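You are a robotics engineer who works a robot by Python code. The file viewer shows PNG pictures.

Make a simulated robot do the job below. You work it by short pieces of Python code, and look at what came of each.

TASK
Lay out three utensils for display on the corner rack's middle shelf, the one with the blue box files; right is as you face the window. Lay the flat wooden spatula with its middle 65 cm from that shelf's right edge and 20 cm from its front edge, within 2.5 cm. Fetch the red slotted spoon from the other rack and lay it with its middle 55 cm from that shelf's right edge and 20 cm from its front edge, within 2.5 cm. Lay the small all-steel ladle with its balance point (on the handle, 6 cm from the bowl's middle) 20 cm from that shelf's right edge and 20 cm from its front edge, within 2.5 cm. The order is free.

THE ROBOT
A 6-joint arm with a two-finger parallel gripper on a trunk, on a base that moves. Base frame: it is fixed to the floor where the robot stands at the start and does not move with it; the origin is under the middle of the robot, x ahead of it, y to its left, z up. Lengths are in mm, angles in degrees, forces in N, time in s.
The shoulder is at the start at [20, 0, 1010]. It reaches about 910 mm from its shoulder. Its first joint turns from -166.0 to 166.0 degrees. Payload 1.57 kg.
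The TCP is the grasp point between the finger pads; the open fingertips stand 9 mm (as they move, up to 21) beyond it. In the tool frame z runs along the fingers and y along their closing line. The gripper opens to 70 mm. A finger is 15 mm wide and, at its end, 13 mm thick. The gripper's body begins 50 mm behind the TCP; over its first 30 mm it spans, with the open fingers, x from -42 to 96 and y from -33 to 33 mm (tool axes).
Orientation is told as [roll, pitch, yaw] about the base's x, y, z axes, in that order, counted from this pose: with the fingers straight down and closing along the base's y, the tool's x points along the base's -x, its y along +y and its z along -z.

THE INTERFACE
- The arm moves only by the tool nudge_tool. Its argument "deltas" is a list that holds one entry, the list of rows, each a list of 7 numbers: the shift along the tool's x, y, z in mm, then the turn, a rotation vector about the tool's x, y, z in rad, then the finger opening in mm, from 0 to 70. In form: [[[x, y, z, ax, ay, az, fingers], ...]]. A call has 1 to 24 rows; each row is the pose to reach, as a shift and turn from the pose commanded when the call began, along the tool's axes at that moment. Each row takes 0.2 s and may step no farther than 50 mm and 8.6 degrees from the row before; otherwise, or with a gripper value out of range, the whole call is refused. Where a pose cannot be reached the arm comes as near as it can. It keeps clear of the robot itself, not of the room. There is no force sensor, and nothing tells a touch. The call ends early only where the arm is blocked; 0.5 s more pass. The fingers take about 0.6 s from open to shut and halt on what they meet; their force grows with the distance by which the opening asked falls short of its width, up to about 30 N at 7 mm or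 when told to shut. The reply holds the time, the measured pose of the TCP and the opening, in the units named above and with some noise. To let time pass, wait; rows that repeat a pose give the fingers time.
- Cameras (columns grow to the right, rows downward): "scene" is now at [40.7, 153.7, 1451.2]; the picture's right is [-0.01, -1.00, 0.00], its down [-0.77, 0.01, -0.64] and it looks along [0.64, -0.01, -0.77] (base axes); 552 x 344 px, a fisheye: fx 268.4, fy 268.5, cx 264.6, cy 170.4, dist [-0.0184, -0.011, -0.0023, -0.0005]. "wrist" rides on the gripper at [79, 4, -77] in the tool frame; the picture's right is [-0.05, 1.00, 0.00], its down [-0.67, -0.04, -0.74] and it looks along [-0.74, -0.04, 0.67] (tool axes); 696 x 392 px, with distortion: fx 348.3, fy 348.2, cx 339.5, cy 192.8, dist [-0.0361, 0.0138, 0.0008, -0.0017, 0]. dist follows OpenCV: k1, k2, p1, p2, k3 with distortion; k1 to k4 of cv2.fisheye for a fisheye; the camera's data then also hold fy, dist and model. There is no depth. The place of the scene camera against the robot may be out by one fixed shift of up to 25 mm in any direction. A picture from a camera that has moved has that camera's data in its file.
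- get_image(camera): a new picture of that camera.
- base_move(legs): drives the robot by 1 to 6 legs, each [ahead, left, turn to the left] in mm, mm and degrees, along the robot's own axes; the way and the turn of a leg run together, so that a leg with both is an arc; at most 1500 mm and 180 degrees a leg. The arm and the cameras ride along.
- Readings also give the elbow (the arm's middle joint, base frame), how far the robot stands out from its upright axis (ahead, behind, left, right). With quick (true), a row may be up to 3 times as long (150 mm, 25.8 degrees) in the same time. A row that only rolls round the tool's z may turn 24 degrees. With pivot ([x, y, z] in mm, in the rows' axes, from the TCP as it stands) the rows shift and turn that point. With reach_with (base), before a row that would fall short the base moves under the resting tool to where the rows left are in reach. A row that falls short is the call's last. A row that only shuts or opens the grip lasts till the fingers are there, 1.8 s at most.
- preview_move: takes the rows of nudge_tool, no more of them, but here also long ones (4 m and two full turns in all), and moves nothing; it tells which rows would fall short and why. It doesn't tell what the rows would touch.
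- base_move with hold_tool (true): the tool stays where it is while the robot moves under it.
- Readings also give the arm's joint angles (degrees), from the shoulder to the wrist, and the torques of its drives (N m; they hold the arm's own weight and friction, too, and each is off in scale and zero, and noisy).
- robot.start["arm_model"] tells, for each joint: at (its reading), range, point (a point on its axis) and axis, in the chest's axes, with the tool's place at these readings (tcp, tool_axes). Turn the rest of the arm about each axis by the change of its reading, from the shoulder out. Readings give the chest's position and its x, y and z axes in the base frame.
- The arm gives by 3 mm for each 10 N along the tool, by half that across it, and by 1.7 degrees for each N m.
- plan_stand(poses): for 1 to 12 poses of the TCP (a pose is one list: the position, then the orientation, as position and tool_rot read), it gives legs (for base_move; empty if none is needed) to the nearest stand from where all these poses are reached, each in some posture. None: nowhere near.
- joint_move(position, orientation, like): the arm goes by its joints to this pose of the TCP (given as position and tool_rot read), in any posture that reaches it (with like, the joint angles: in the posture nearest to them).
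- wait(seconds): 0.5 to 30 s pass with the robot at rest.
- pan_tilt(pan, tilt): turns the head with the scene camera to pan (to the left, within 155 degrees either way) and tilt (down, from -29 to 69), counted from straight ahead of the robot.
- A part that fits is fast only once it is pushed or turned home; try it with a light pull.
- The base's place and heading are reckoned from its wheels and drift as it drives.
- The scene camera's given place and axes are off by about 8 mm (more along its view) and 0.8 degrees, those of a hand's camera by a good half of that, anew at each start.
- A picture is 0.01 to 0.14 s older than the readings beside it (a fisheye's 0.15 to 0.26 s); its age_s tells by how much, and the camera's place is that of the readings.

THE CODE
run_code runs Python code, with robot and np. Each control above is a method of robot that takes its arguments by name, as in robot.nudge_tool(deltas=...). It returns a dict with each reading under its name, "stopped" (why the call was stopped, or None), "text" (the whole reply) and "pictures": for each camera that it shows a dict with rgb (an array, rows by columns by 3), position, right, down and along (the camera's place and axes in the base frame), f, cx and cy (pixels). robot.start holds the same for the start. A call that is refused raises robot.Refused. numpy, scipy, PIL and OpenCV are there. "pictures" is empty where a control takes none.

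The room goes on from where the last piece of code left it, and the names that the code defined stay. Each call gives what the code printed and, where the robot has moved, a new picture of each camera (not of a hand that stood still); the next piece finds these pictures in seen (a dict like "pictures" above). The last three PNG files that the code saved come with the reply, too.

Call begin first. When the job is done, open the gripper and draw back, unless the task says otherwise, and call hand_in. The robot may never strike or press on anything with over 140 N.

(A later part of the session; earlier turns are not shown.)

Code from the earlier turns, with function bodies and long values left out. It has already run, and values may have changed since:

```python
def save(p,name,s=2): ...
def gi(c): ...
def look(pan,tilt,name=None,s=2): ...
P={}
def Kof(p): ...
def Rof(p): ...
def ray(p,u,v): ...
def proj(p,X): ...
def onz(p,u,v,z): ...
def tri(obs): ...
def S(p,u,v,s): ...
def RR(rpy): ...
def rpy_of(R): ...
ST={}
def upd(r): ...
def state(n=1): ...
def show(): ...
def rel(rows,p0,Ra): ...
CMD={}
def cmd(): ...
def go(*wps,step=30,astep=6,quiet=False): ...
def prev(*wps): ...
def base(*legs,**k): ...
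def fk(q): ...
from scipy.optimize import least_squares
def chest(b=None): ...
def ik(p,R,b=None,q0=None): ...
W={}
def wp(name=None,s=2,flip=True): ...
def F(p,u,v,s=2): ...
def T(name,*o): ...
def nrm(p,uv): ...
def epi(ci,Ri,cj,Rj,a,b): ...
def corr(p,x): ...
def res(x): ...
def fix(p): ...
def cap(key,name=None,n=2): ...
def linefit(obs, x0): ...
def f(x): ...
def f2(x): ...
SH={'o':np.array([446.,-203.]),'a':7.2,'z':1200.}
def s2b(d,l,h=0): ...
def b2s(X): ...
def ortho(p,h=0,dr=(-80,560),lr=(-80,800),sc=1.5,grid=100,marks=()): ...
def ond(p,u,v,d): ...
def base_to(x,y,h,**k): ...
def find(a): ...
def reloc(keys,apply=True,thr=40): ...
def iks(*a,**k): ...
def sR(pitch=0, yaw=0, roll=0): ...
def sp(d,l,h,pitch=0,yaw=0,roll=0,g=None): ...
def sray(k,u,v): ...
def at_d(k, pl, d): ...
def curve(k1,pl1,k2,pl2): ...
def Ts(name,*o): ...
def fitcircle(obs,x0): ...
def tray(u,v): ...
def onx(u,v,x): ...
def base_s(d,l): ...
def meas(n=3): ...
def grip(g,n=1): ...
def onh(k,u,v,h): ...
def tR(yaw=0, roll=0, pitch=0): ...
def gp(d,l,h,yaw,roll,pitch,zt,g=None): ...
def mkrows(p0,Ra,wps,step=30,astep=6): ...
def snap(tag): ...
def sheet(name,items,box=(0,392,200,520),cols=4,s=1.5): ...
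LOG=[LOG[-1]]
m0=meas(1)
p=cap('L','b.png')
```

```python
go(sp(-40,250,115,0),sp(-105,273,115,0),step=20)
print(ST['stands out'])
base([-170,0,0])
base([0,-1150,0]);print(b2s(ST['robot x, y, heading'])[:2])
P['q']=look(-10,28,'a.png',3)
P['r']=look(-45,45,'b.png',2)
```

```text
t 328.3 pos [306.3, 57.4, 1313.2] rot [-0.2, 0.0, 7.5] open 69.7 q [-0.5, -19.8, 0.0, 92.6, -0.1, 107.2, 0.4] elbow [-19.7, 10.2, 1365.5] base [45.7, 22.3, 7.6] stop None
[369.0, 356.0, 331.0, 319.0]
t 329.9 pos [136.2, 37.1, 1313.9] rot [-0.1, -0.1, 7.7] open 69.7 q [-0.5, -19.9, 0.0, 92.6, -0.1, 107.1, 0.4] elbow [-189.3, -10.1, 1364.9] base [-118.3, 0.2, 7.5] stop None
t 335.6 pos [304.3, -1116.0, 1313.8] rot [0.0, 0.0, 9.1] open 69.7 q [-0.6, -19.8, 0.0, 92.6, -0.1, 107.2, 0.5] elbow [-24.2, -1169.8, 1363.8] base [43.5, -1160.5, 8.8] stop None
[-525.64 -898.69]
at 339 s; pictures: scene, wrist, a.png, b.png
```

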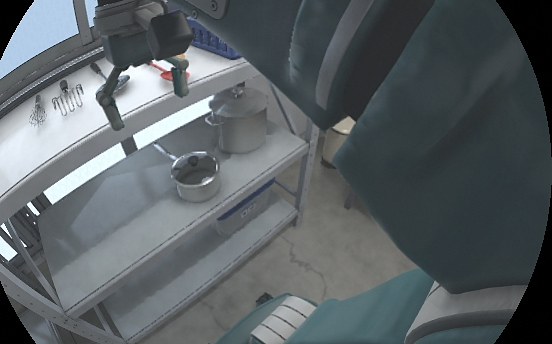

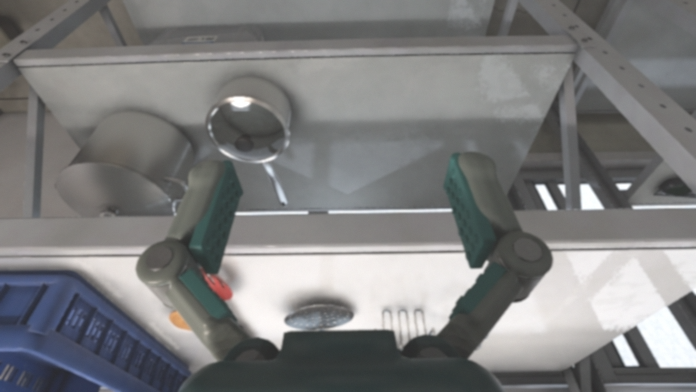

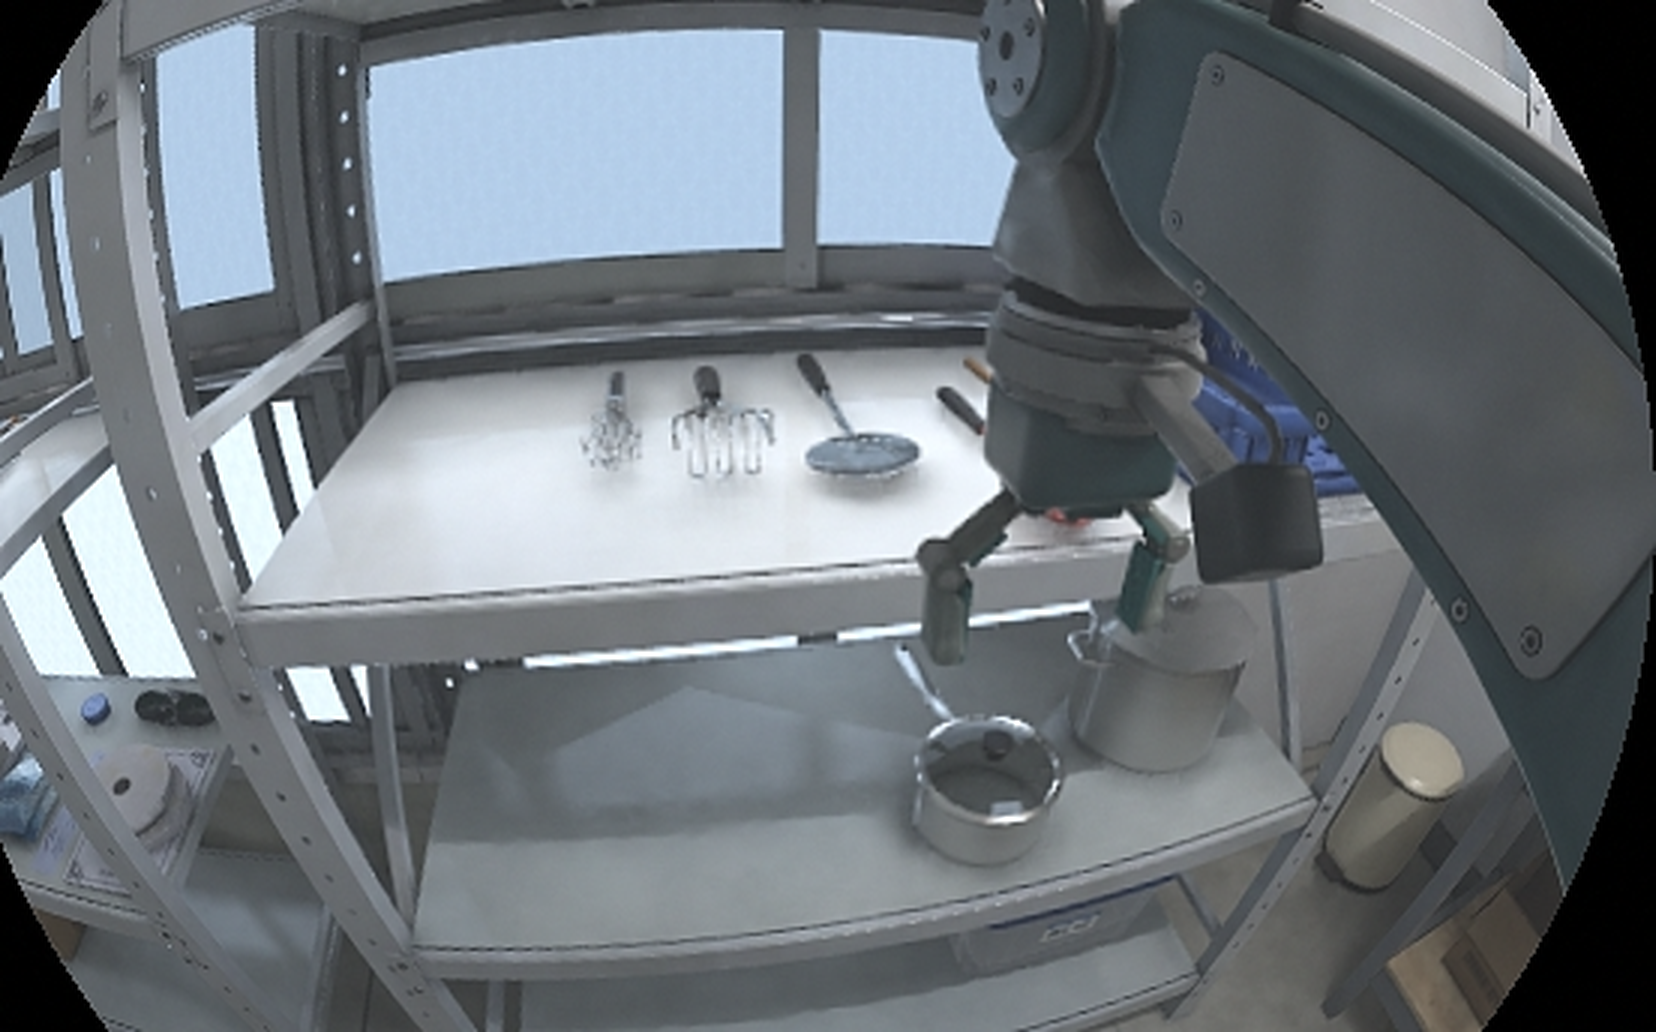

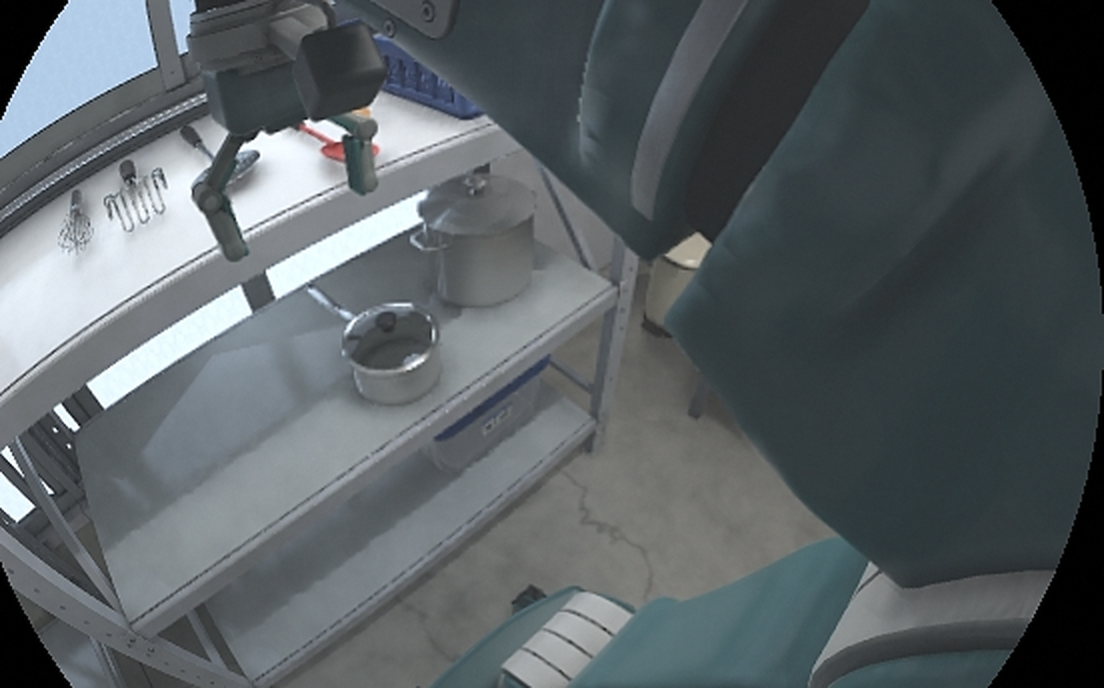

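```python
SH1=dict(SH)
robot.pan_tilt(pan=-15,tilt=28)
go(sp(-130,-900,130,-8),step=20);cap('M','a.png')
go(sp(-130,-1120,130,-8),step=20);cap('N','b.png')
go(sp(-130,-1020,180,-20,-15),step=20);cap('O','c.png')
```

```text
t 343.9 pos [435.6, -1108.7, 1328.8] rot [-0.2, -7.9, 7.6] open 69.7 q [2.1, -3.1, 0.0, 75.2, 0.0, 99.9, -0.7] elbow [80.4, -1154.5, 1373.4] base [43.5, -1160.3, 8.8] stop None
t 348.3 pos [463.3, -1325.9, 1327.2] rot [-0.1, -7.9, 7.6] open 69.7 q [34.1, 7.7, 0.0, 62.8, 4.3, 102.6, -31.4] elbow [141.8, -1192.1, 1364.0] base [43.4, -1160.3, 8.8] stop None
t 350.9 pos [450.1, -1227.8, 1380.0] rot [5.5, -19.3, -8.3] open 69.7 q [23.4, -2.0, 0.0, 66.8, 7.6, 96.6, -5.0] elbow [85.9, -1162.9, 1374.4] base [43.4, -1160.3, 8.8] stop None
at 352 s; pictures: scene, wrist, a.png, b.png, c.png
```

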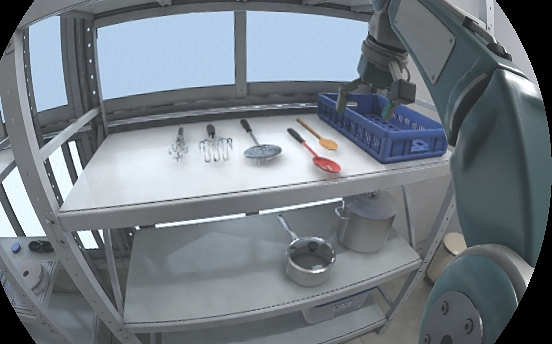

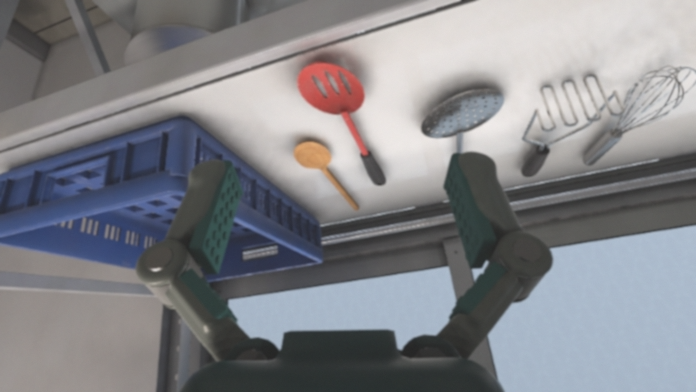

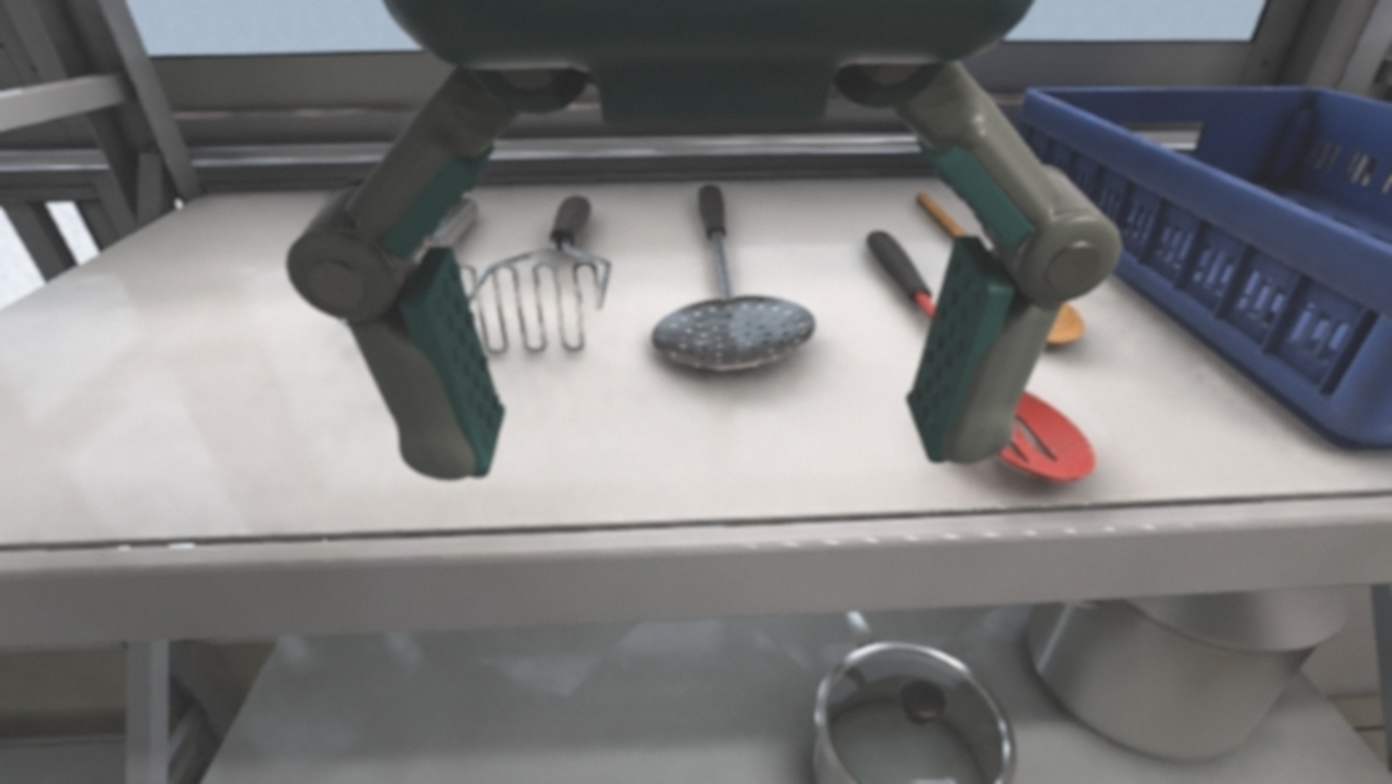

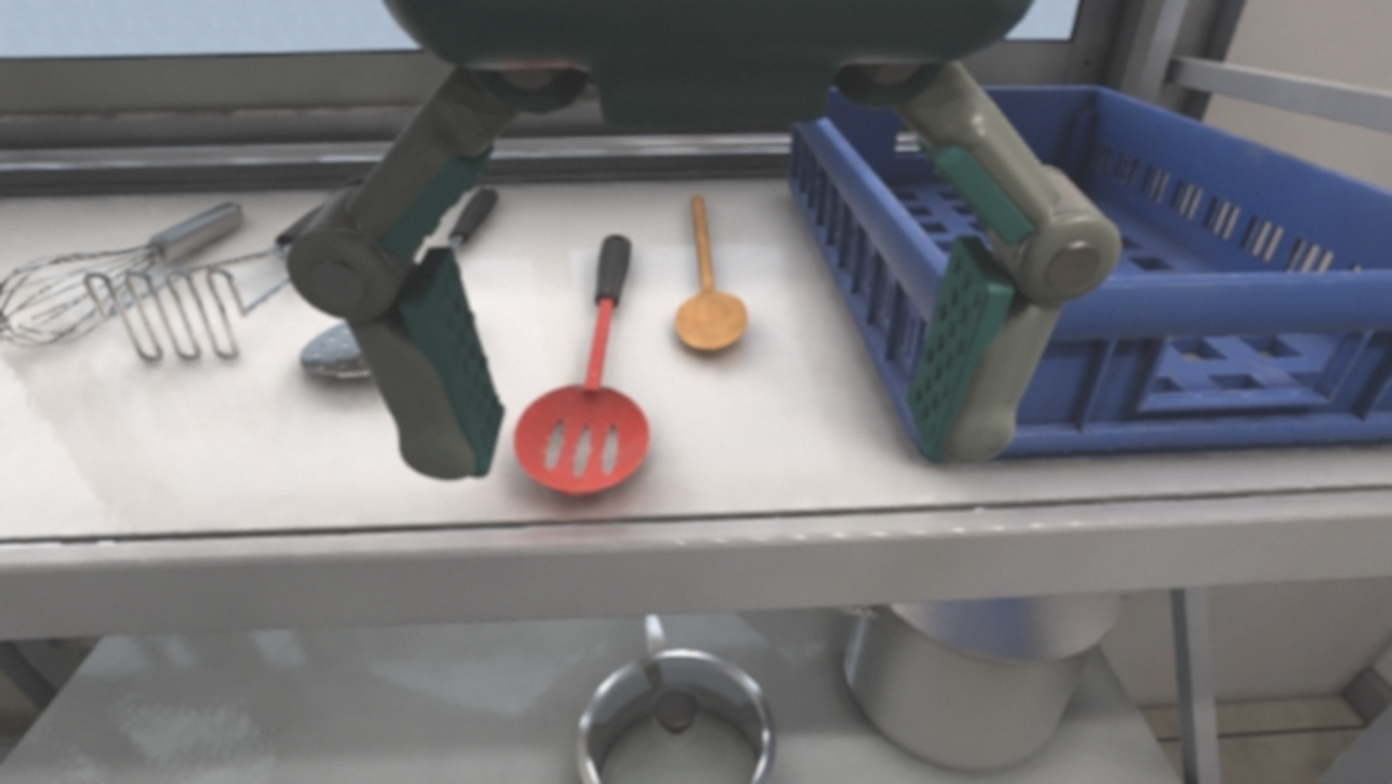

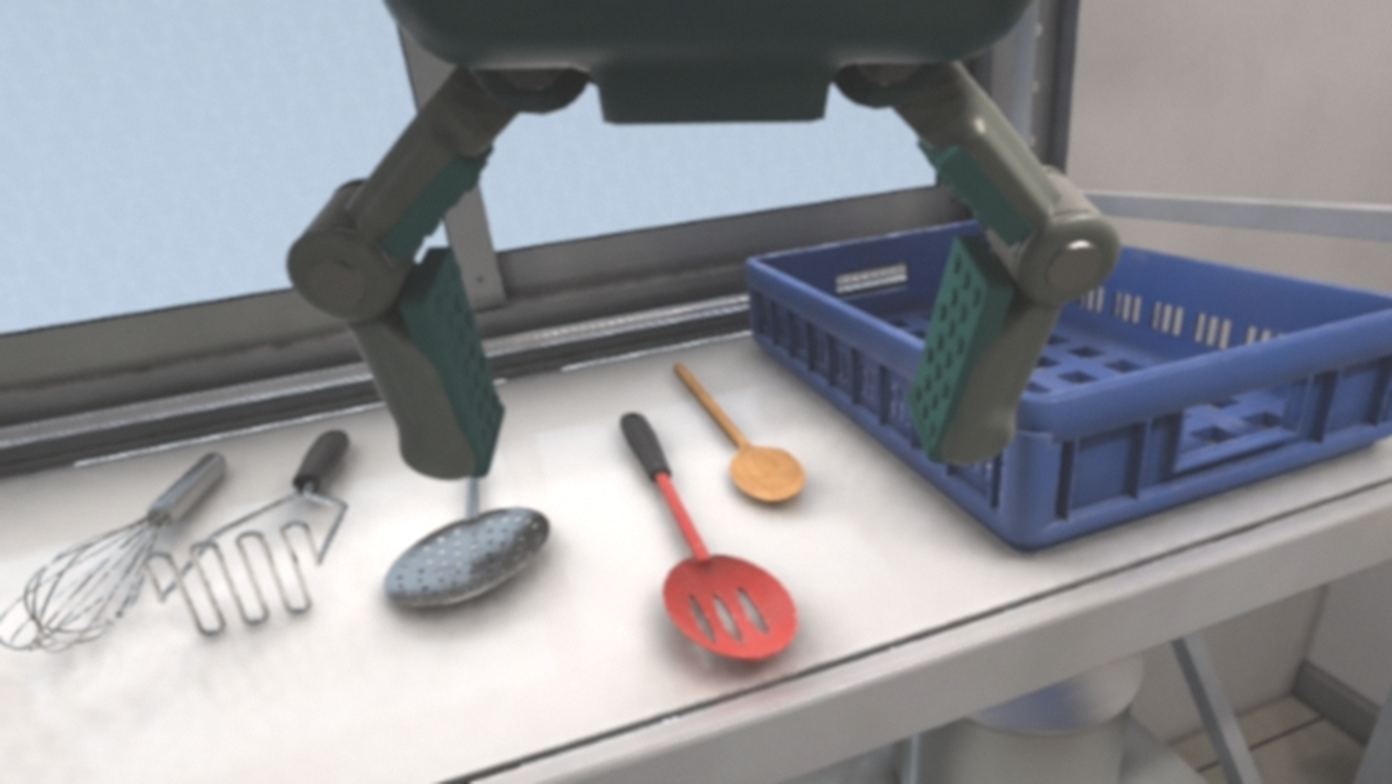

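```python
Ts('grip/neck',('M',921,297),('N',606,300),('O',662,475))
Ts('grip end',('M',877,234),('N',617,238),('O',631,416))
Ts('wood end',('M',922,196),('N',697,198),('O',679,366))
Ts('bowl tip',('M',1066,480),('N',576,494),('O',757,659))
Ts('neck/bowl',('N',592,390),('O',702,560))
Ts('masher',('M',535,350),('N',188,358),('O',256,623))
fo=[('M',30,547),('M',600,528),('M',1000,510),('M',1350,493),('N',30,541),('N',500,524),('N',1000,506),('N',1350,489),('O',480,773),('O',800,673),('O',1100,574),('O',1350,494)]
def f(x):
    o=[]
    for k,u,v in fo:
        X=onh(k,u,v,x[2]);o.append(X[0]-x[0]-x[1]*(X[1]+1060))
    return o
s=least_squares(f,[0,0,-10]);print(s.x,np.degrees(np.arctan(-s.x[1])),s.fun)
P['s']=look(-10,0,'a.png',3)
```

```text
grip/neck [  212.23 -1061.34   -19.64] [[-0.6, 1.0], [-0.6, -0.3], [0.9, -0.8]]
grip end [  333.84 -1060.54   -21.21] [[-0.5, 0.1], [-0.4, 0.1], [0.8, -0.4]]
wood end [  435.97 -1130.1    -22.06] [[-0.5, 0.4], [-0.4, 0.1], [0.7, -0.6]]
bowl tip [    8.21 -1063.58   -12.7 ] [[1.0, 0.2], [0.7, 0.3], [-1.5, -0.1]]
neck/bowl [  102.03 -1061.61   -19.81] [[-0.1, 0.4], [-0.0, -0.4]]
masher [ 161.83 -801.66  -26.71] [[-0.2, 0.2], [-0.2, 0.1], [0.4, -0.4]]
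[ 19.5   -0.01 -40.91] 0.42560697966405775 [-0.85 -0.93  0.24  1.09  0.18  0.8  -0.76 -0.14  0.65  0.31  0.89 -1.49]
at 354 s; pictures: scene, wrist, a.png
```

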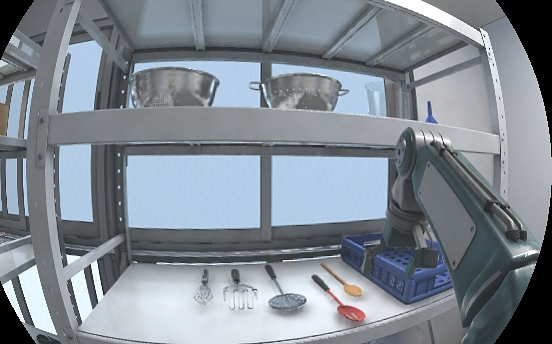

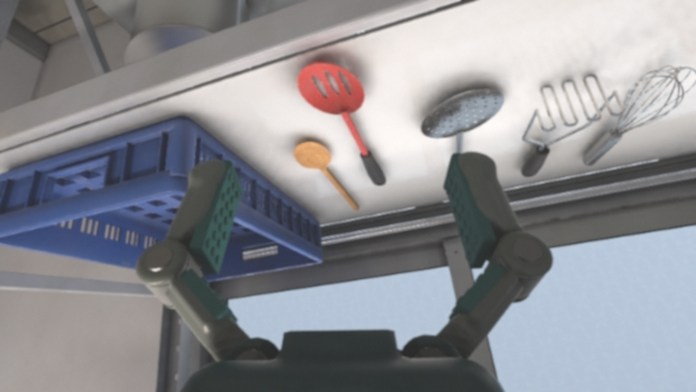

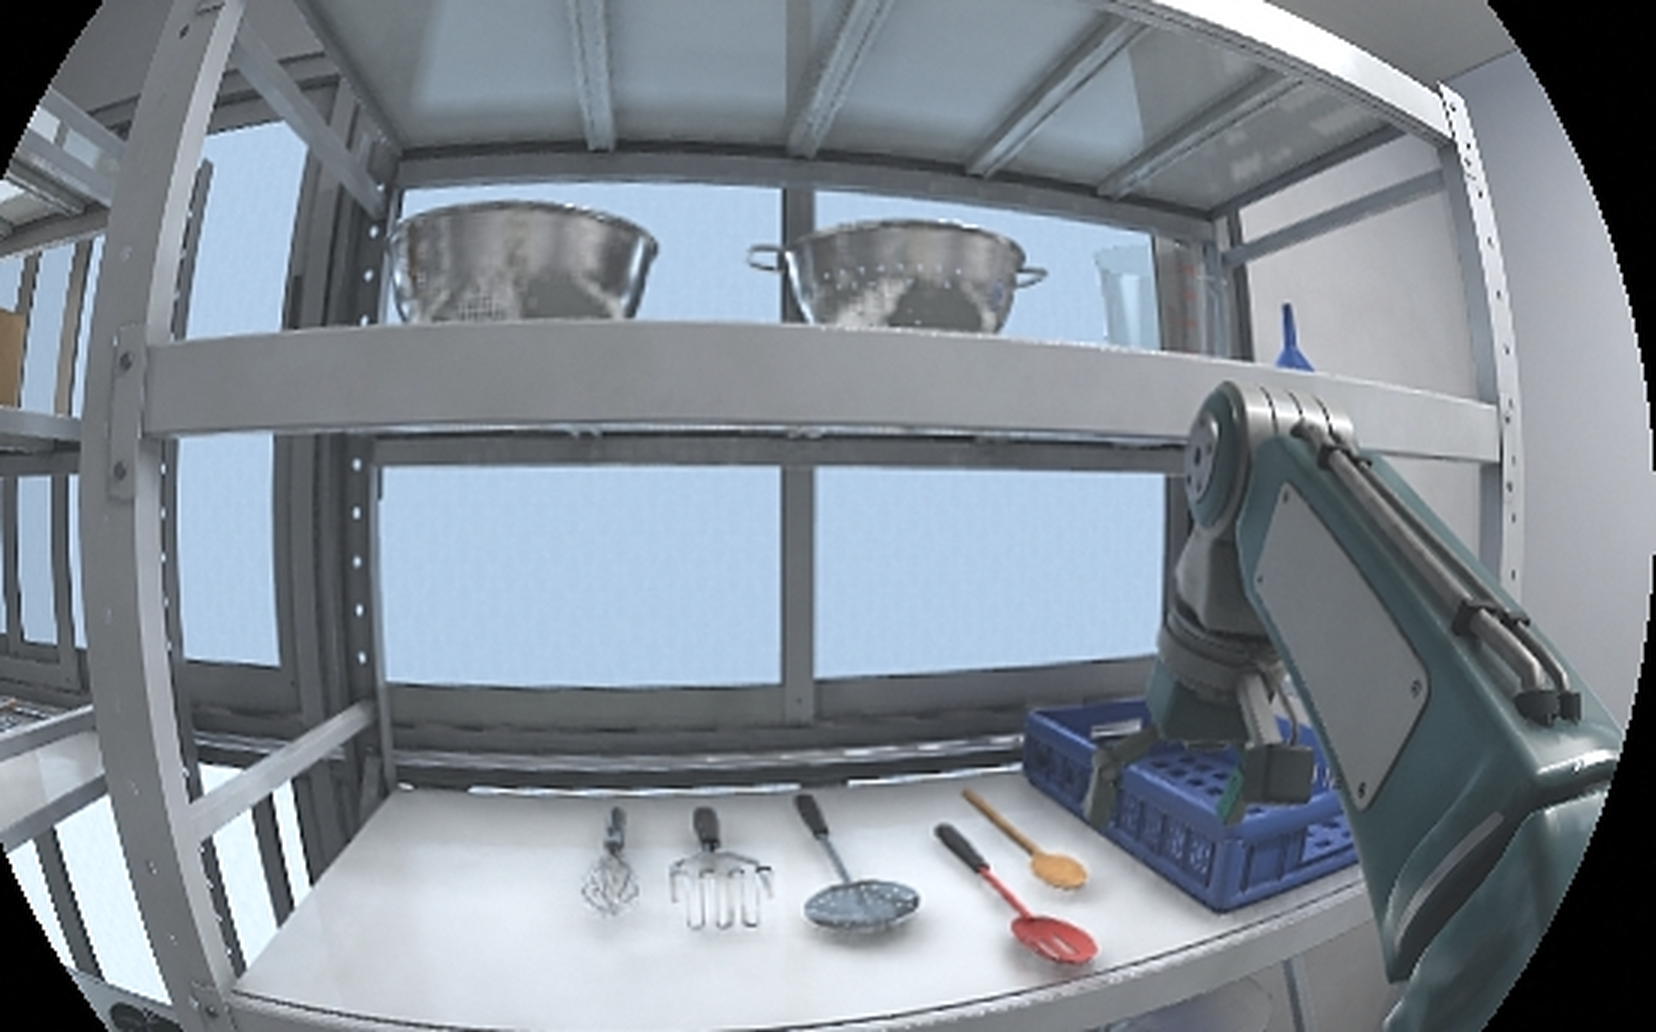

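```python
print([ond(*S(P['s'],u,v,3),-5) for u,v in[(200,434),(800,424),(1150,435)]])
robot.pan_tilt(pan=-10,tilt=30)
go(sp(-260,-905,80,0),step=20)
base([0,0,-1.0])
base_s(-420,-1065)
SH['z']=1168.
cap('P','a.png')
go(sp(-60,-1000,110,0),step=20);cap('Q','b.png')
ortho(W['Q'],h=0,dr=(-60,400),lr=(-1250,-850),sc=2,grid=50).save('c.png')
```

```text
[array([  -5.  , -447.7 ,  405.43]), array([  -5.  , -835.5 ,  406.69]), array([   -5.  , -1073.65,   407.43])]
t 358.2 pos [307.1, -1131.9, 1278.3] rot [-0.3, -0.4, 7.6] open 69.7 q [3.4, -21.6, 0.0, 99.7, -0.2, 101.6, -2.0] elbow [-34.6, -1167.0, 1360.1] base [43.4, -1160.3, 8.8] stop None
t 358.9 pos [307.5, -1135.0, 1279.1] rot [-0.2, -0.2, 6.5] open 69.7 q [3.3, -21.6, 0.0, 99.7, -0.2, 101.6, -1.9] elbow [-33.2, -1164.0, 1361.8] base [46.4, -1156.5, 7.9] stop None
[ 101.2 -170.5   -0.3]
t 360.7 pos [429.3, -1284.8, 1279.3] rot [-0.4, -0.3, 6.6] open 69.7 q [3.4, -21.6, 0.0, 99.7, -0.1, 101.6, -2.0] elbow [84.9, -1317.2, 1359.5] base [165.8, -1309.4, 7.7] stop None
base in shelf frame [ -423.97 -1062.37]
t 365.2 pos [517.4, -1199.6, 1280.3] rot [0.1, 0.0, 7.5] open 69.7 q [-10.0, -5.6, 0.0, 85.8, 0.1, 99.7, 10.5] elbow [187.3, -1308.7, 1374.4] base [165.8, -1309.5, 7.7] stop None
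at 366 s; pictures: scene, wrist, a.png, b.png, c.png
```

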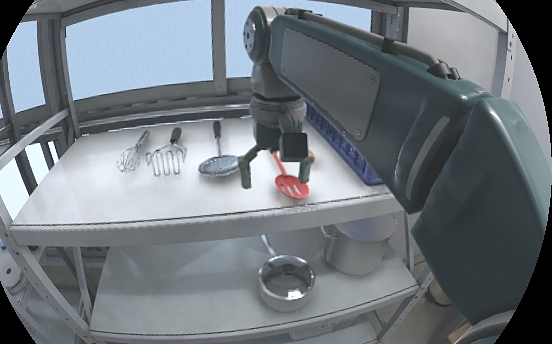

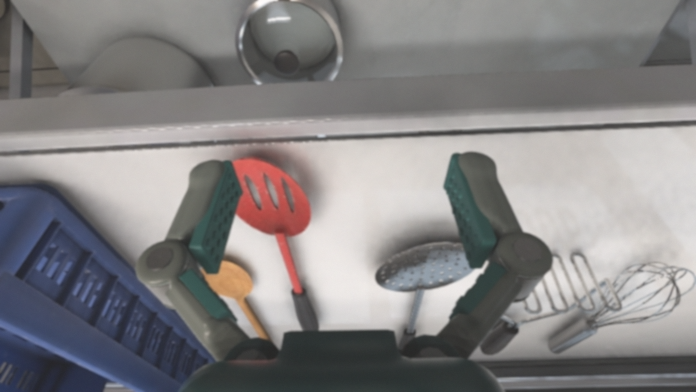

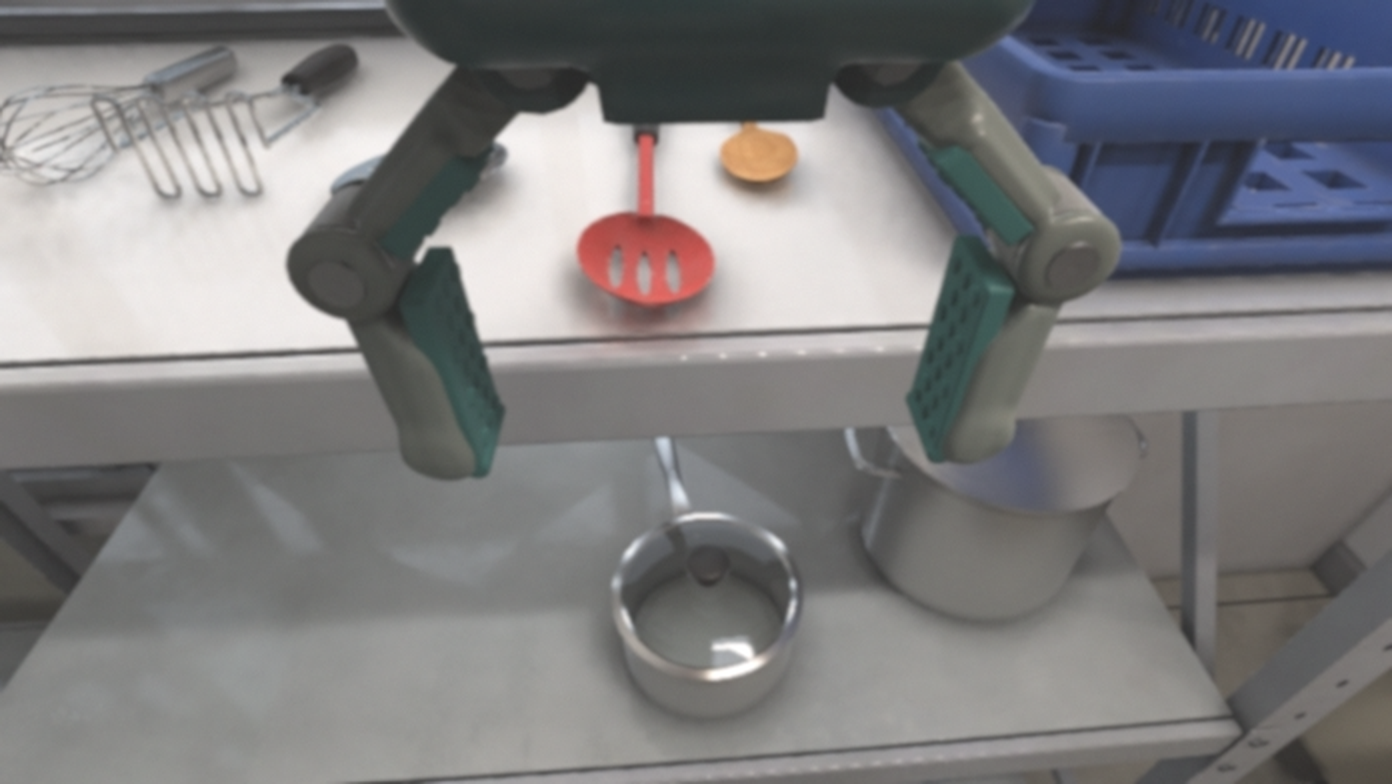

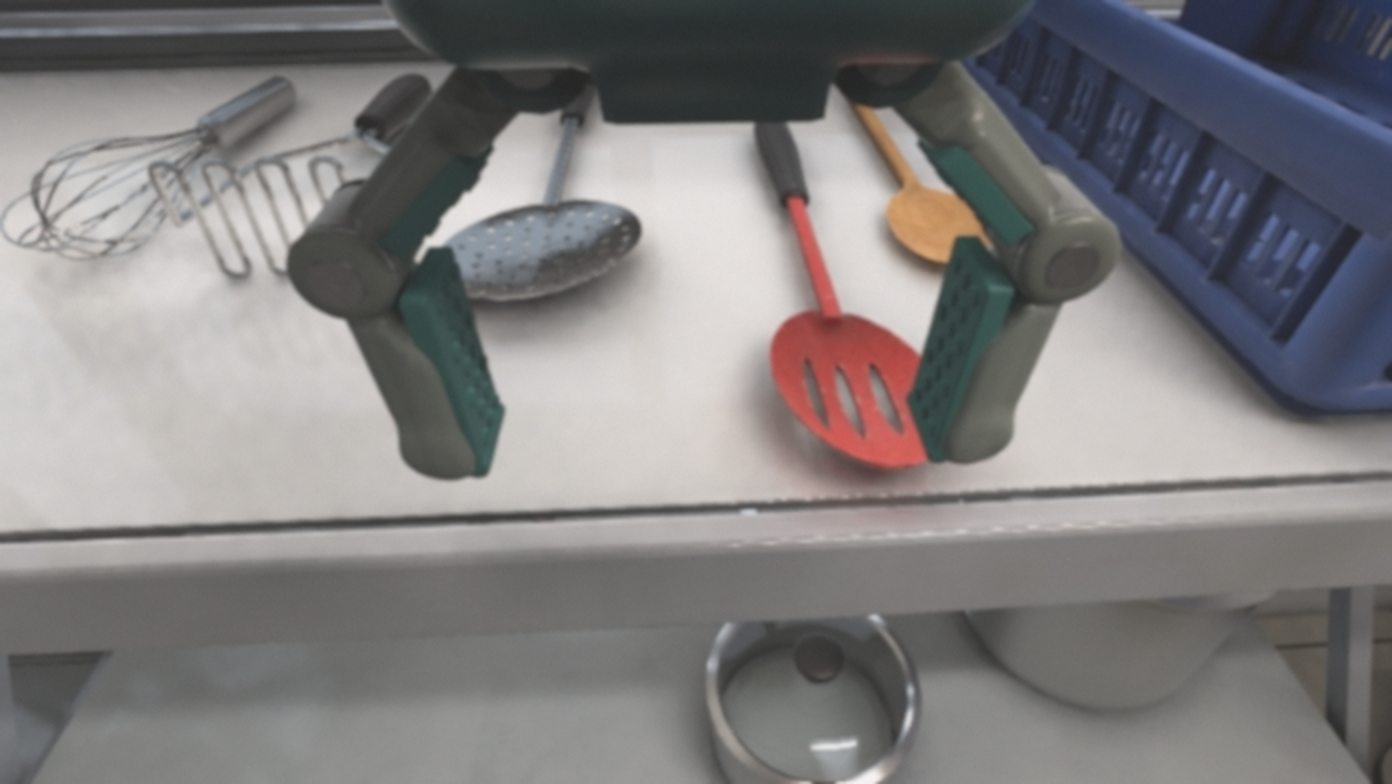

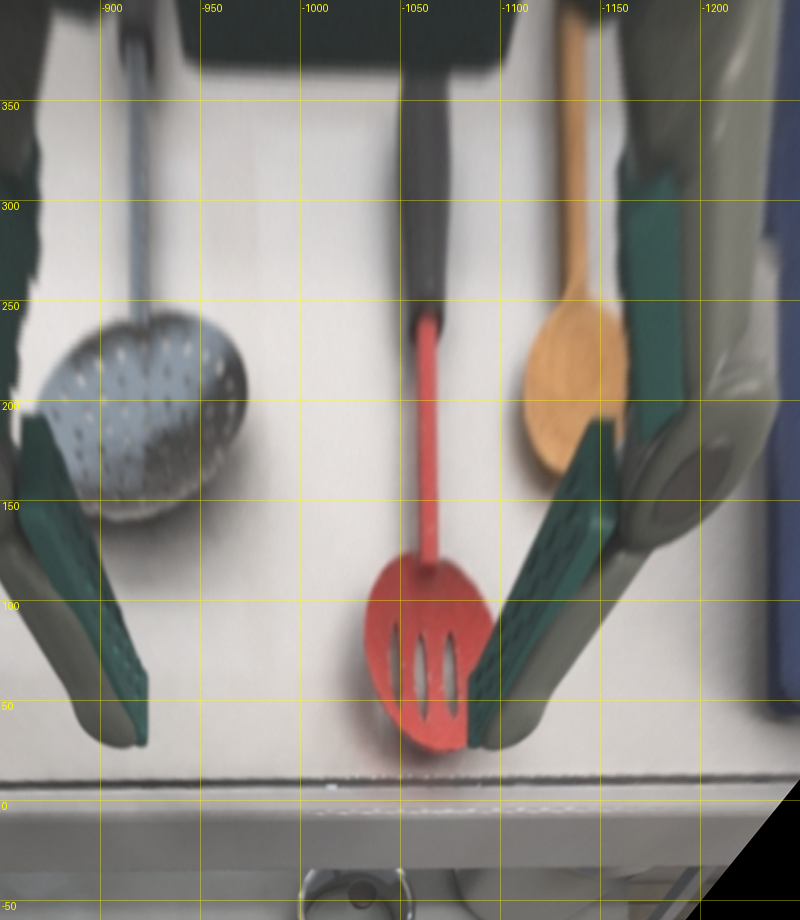

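```python
go(sp(-110,-1062,110,0),step=20)
base([42,0,0]);print(b2s(ST['robot x, y, heading'])[:2])
robot.wait(seconds=1);CMD.clear()
go(sp(40,-1062,110,-3),step=20);cap('R','a.png')
go(sp(190,-1062,100,-12),step=20);cap('S','b.png')
go(sp(190,-1010,90,-12,0),sp(190,-1000,75,-12,-85,-10),step=20);cap('T','c.png')
```

```text
t 368.0 pos [476.2, -1265.7, 1278.8] rot [0.1, 0.0, 7.5] open 69.7 q [-0.1, -14.1, 0.0, 93.9, 0.1, 100.2, 0.5] elbow [138.4, -1316.0, 1371.4] base [165.8, -1309.5, 7.7] stop None
t 369.1 pos [517.2, -1261.3, 1277.9] rot [0.1, 0.0, 7.5] open 69.7 q [-0.1, -14.1, 0.0, 93.9, 0.1, 100.2, 0.5] elbow [175.2, -1309.0, 1373.0] base [204.1, -1310.3, 8.0] stop None
[ -386.12 -1068.3 ]
t 373.2 pos [626.5, -1247.3, 1278.7] rot [0.2, -3.0, 7.5] open 69.7 q [0.1, 1.4, 0.0, 78.4, 0.2, 97.2, 0.4] elbow [272.4, -1299.5, 1370.7] base [204.2, -1310.3, 8.0] stop None
t 376.3 pos [774.7, -1227.4, 1269.9] rot [-0.2, -12.0, 7.5] open 69.7 q [0.1, 22.9, 0.0, 52.2, -0.2, 92.9, 0.3] elbow [399.7, -1276.8, 1331.3] base [204.3, -1310.3, 8.0] stop None
t 381.3 pos [765.7, -1166.4, 1245.5] rot [11.2, -10.7, -79.5] open 69.7 q [-10.2, 22.9, 0.0, 56.7, -11.8, 90.3, 95.5] elbow [391.2, -1249.3, 1328.0] base [204.2, -1310.3, 8.0] stop None
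at 382 s; pictures: scene, wrist, a.png, b.png, c.png
```

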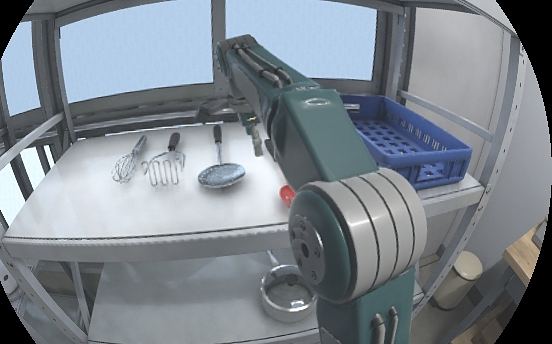

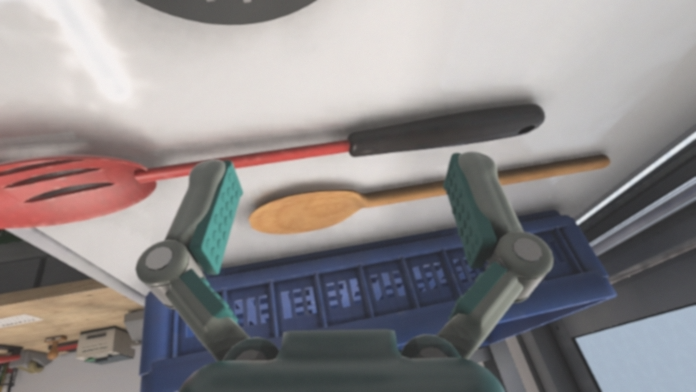

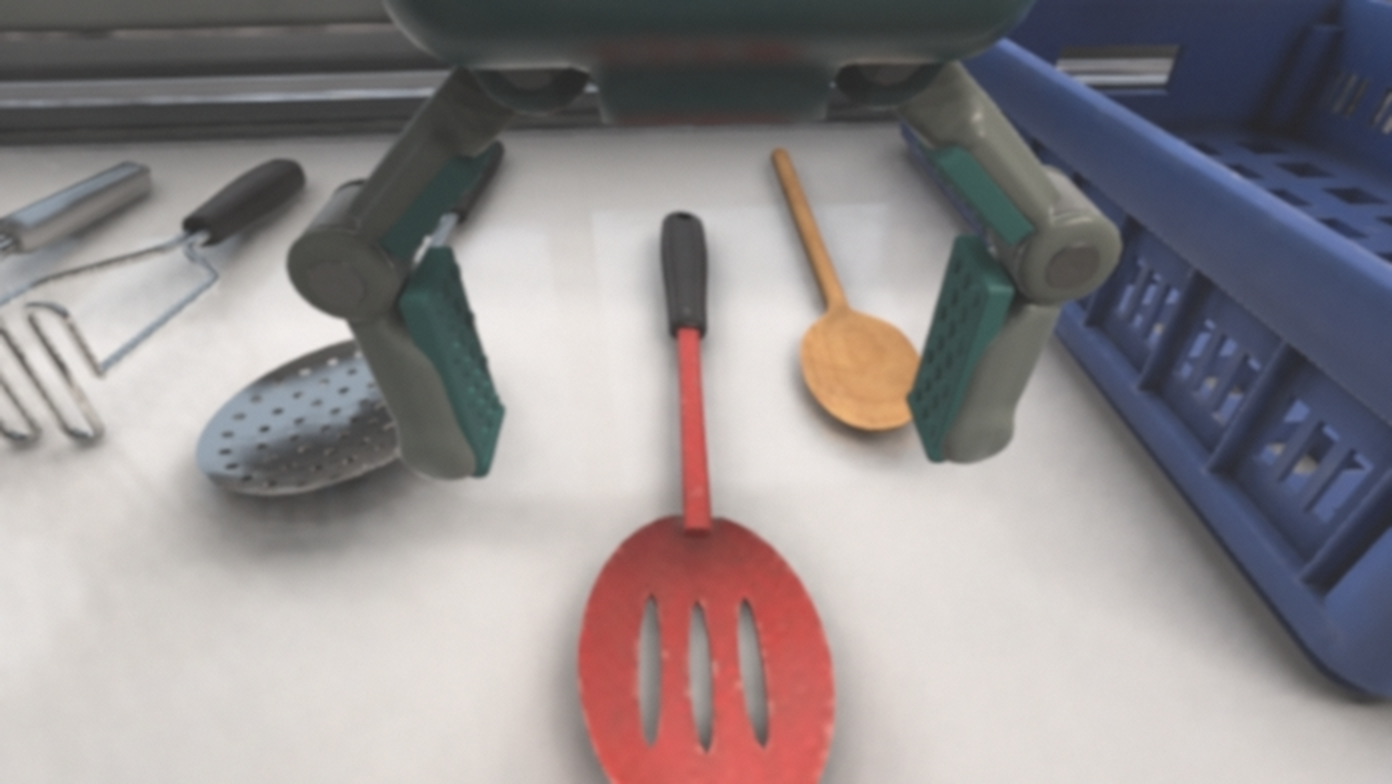

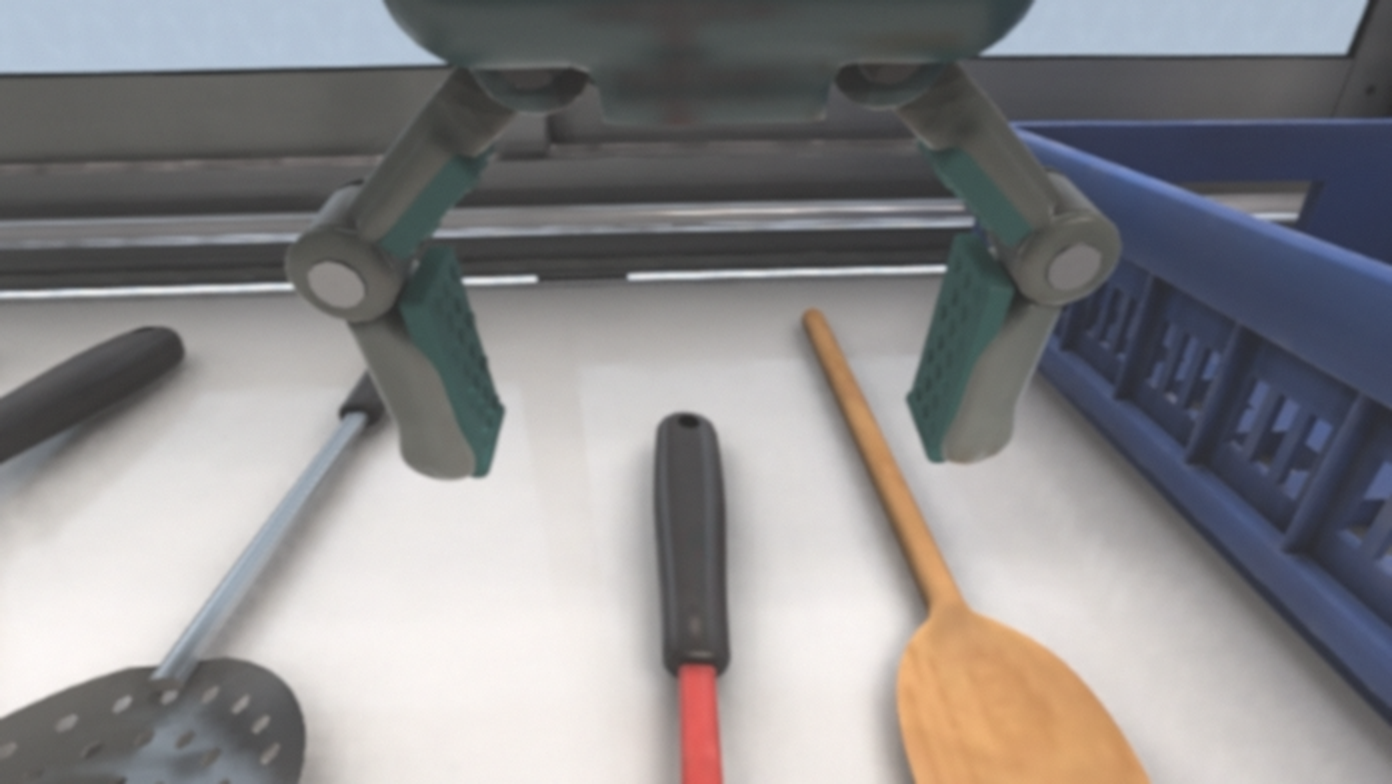

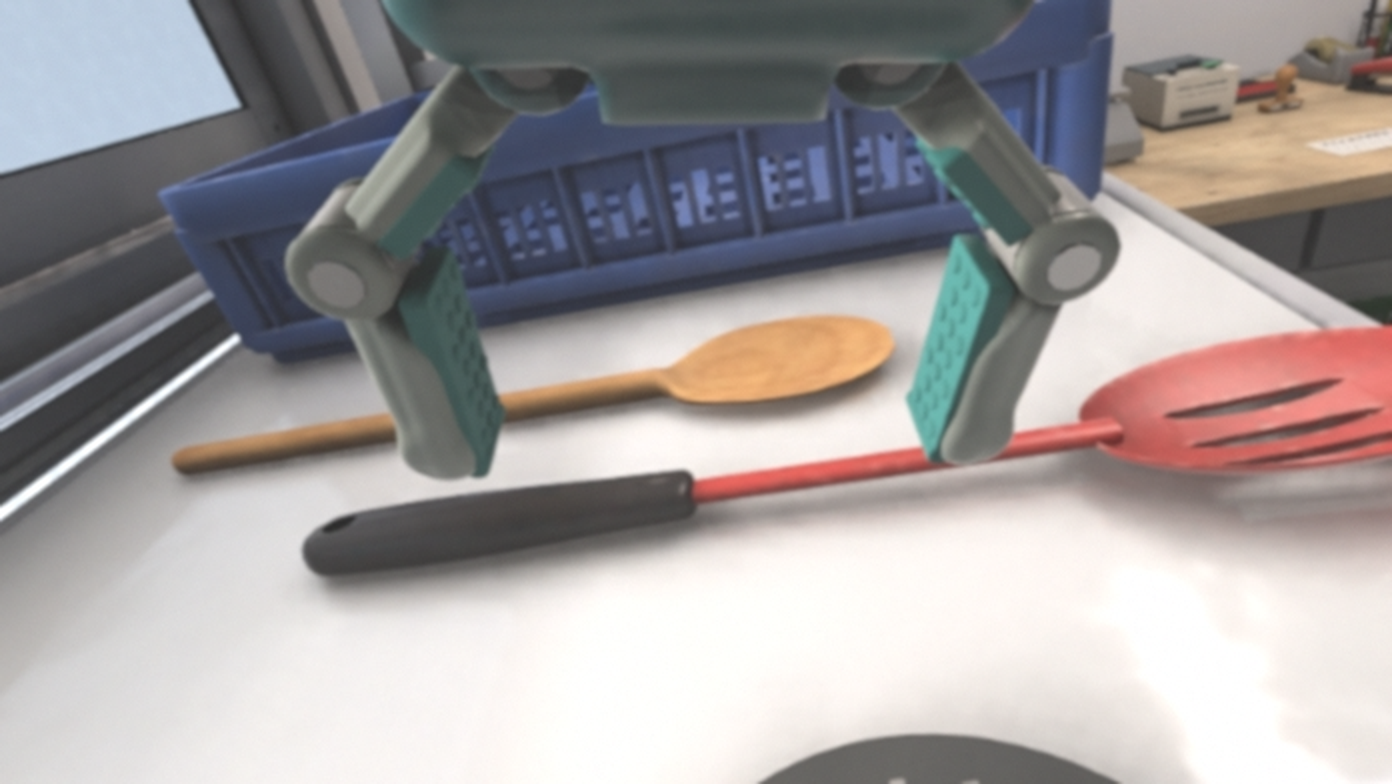

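```python
Ts('grip/neck top',('R',688,328),('S',697,665),('T',692,483))
Ts('hole',('R',683,215),('S',688,421),('T',339,524))
Ts('neck end',('R',697,529),('T',1120,428))
Ts('slot back',('R',697,600),('T',1192,445))
print('end',onh('S',685,413,11),onh('T',304,550,9))
print('grip w',[ (onh('S',a,v,9),onh('S',b,v,9)) for a,b,v in[(665,729,660),(661,727,600),(655,725,510)]])
print('shaft w',onh('S',681,740,12),onh('S',720,740,12),'bowl',onh('R',579,660,17),onh('R',834,690,17))
go(sp(190,-1010,90,-12,-85),sp(190,-1010,90,-12,0,0,24),step=20)
go(sp(228,-1012,45,-12,0),sp(228,-1012,31,-12,0),step=8);m0=meas(2);print(m0)
for h in (28,26,24,22.5,21,19.5,18,16.5,15):
    go(sp(228,-1012,h,-12),quiet=True);m=meas(1);print(h,m[0],m[1][1])
    if m[1][1]-m0[1][1]>1.3: break
HT=m[0][2]
go(sp(228,-1012,55,-12,0),step=8)
```

```text
grip/neck top [  210.44 -1058.69    14.77] [[0.5, 0.6], [-1.3, -0.5], [-0.2, -0.6]]
hole [  320.51 -1058.42    17.32] [[0.3, 0.3], [-0.5, -0.7], [0.4, 0.2]]
neck end [   96.82 -1059.16    14.4 ] [[0.4, -0.5], [0.7, 0.5]]
slot back [   77.65 -1058.68     5.47] [[-0.1, 0.1], [-0.1, -0.1]]
end [  338.08 -1056.97    11.  ] [  336.95 -1058.13     9.  ]
grip w [(array([  217.46, -1049.84,     9.  ]), array([  216.62, -1066.43,     9.  ])), (array([  238.45, -1048.53,     9.  ]), array([  237.49, -1067.32,     9.  ])), (array([  279.01, -1045.97,     9.  ]), array([  277.76, -1069.37,     9.  ]))]
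shaft w [  192.52 -1053.79    12.  ] [  192.09 -1062.63    12.  ] bowl [   52.84 -1027.59    17.  ] [   41.62 -1091.63    17.  ]
t 386.1 pos [767.4, -1176.6, 1259.2] rot [0.2, -11.9, 7.2] open 23.4 q [-5.5, 22.7, 0.0, 54.2, -1.1, 91.2, 6.0] elbow [393.9, -1262.7, 1330.6] base [204.2, -1310.3, 8.0] stop None
t 388.6 pos [805.2, -1173.3, 1200.3] rot [0.1, -11.7, 7.4] open 23.4 q [-5.0, 27.3, 0.0, 56.8, -1.0, 84.0, 5.6] elbow [423.1, -1258.8, 1316.1] base [204.2, -1310.3, 8.0] stop None
(array([  227.77, -1011.48,    32.35]), array([  0.39, -24.34,   0.06,  -9.  ,  -0.06,  -0.3 ,  -0.02]), np.float64(23.4))
28 [  228.25 -1012.45    28.9 ] -24.32
26 [  228.95 -1010.93    26.2 ] -24.44
24 [  228.7 -1011.3    24.9] -24.24
22.5 [  228.67 -1011.5     24.4 ] -22.73
t 394.8 pos [804.7, -1174.0, 1225.0] rot [0.1, -11.7, 7.4] open 23.7 q [-4.9, 28.7, 0.0, 50.5, -1.0, 88.9, 5.5] elbow [426.2, -1254.6, 1309.1] base [204.2, -1310.3, 8.0] stop None
at 395 s; pictures: scene, wrist
```

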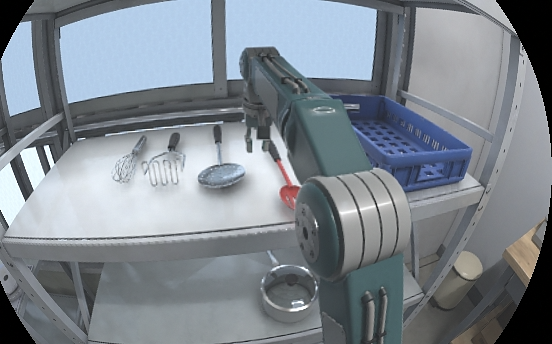

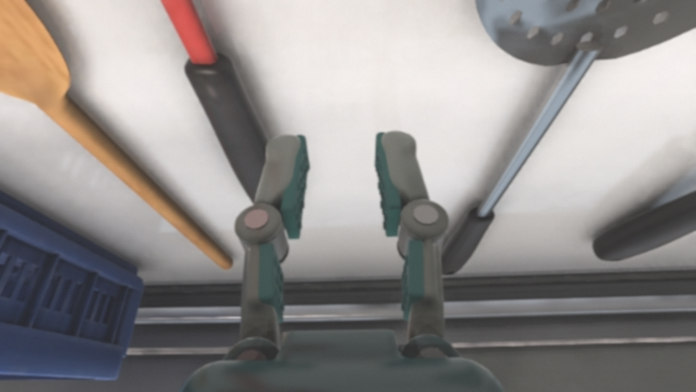

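```python
SH['z']=1171.6
go(sp(221,-1030,55,-12,0,0,36),sp(221,-1058.2,50,-12,0),step=10)
go(sp(221,-1058.2,36,-12,0),step=5);t0=meas(8);print(t0[0],np.round(t0[1],3).tolist())
go(sp(221,-1058.2,23,-12,0),step=3);print(meas(1));cap('U','a.png',1)
LOG=[];snap('pre');grip(24);grip(19);grip(13);snap('13');snap('13b')
go(sp(221,-1058.2,28,-12,0),step=2,quiet=True);snap('lift');robot.wait(seconds=2);snap('l2')
go(sp(221,-1058.2,40,-12,0),step=3,quiet=True);snap('l3');go(sp(221,-1058.2,36,-12,0),step=3,quiet=True);t1=meas(8);print(t1[0],np.round(t1[1],3).tolist());snap('l4')
sheet('b.png',LOG)
```

```text
t 396.2 pos [806.2, -1221.5, 1221.8] rot [0.1, -11.7, 7.4] open 35.6 q [0.0, 26.7, 0.0, 54.2, 0.0, 87.3, 0.6] elbow [421.7, -1275.3, 1316.2] base [204.2, -1310.4, 8.0] stop None
t 397.1 pos [804.9, -1220.1, 1209.1] rot [0.0, -11.7, 7.4] open 35.6 q [-0.2, 25.9, 0.0, 57.7, -0.1, 84.6, 0.7] elbow [415.1, -1275.0, 1321.2] base [204.1, -1310.3, 8.0] stop None
[  221.27 -1057.83    37.53] [0.354, -23.826, 0.052, -8.946, -0.042, -0.302, -0.017]
t 402.5 pos [805.9, -1220.5, 1196.1] rot [0.0, -11.7, 7.4] open 35.6 q [-0.2, 25.4, 0.0, 60.4, -0.1, 82.3, 0.7] elbow [413.0, -1274.8, 1319.7] base [204.2, -1310.3, 8.0] stop None
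(array([  222.26, -1058.37,    24.4 ]), array([  0.35, -23.63,  -0.03,  -9.13,  -0.05,  -0.3 ,  -0.02]), np.float64(35.6))
pre 404.0 [  222.26 -1058.37    24.4 ] 35.6 -23.74 -9.02 -0.3
13 406.4 [  220.3  -1059.42    25.  ] 19.9 -22.29 -8.26 -0.12
13b 406.9 [  220.21 -1059.41    25.  ] 19.9 -22.44 -8.24 -0.16
lift 408.2 [  221.42 -1059.36    28.4 ] 19.9 -24.44 -9.1 -0.31
l2 410.7 [  221.42 -1059.36    28.4 ] 19.9 -24.19 -9.29 -0.29
l3 412.3 [  221.7  -1057.99    39.9 ] 19.9 -24.39 -9.08 -0.34
[  221.89 -1058.12    36.  ] [0.374, -24.269, 0.054, -9.195, -0.052, -0.314, -0.017]
l4 417.8 [  221.89 -1058.12    36.  ] 19.9 -24.27 -9.18 -0.29
at 418 s; pictures: scene, wrist, a.png, b.png
```

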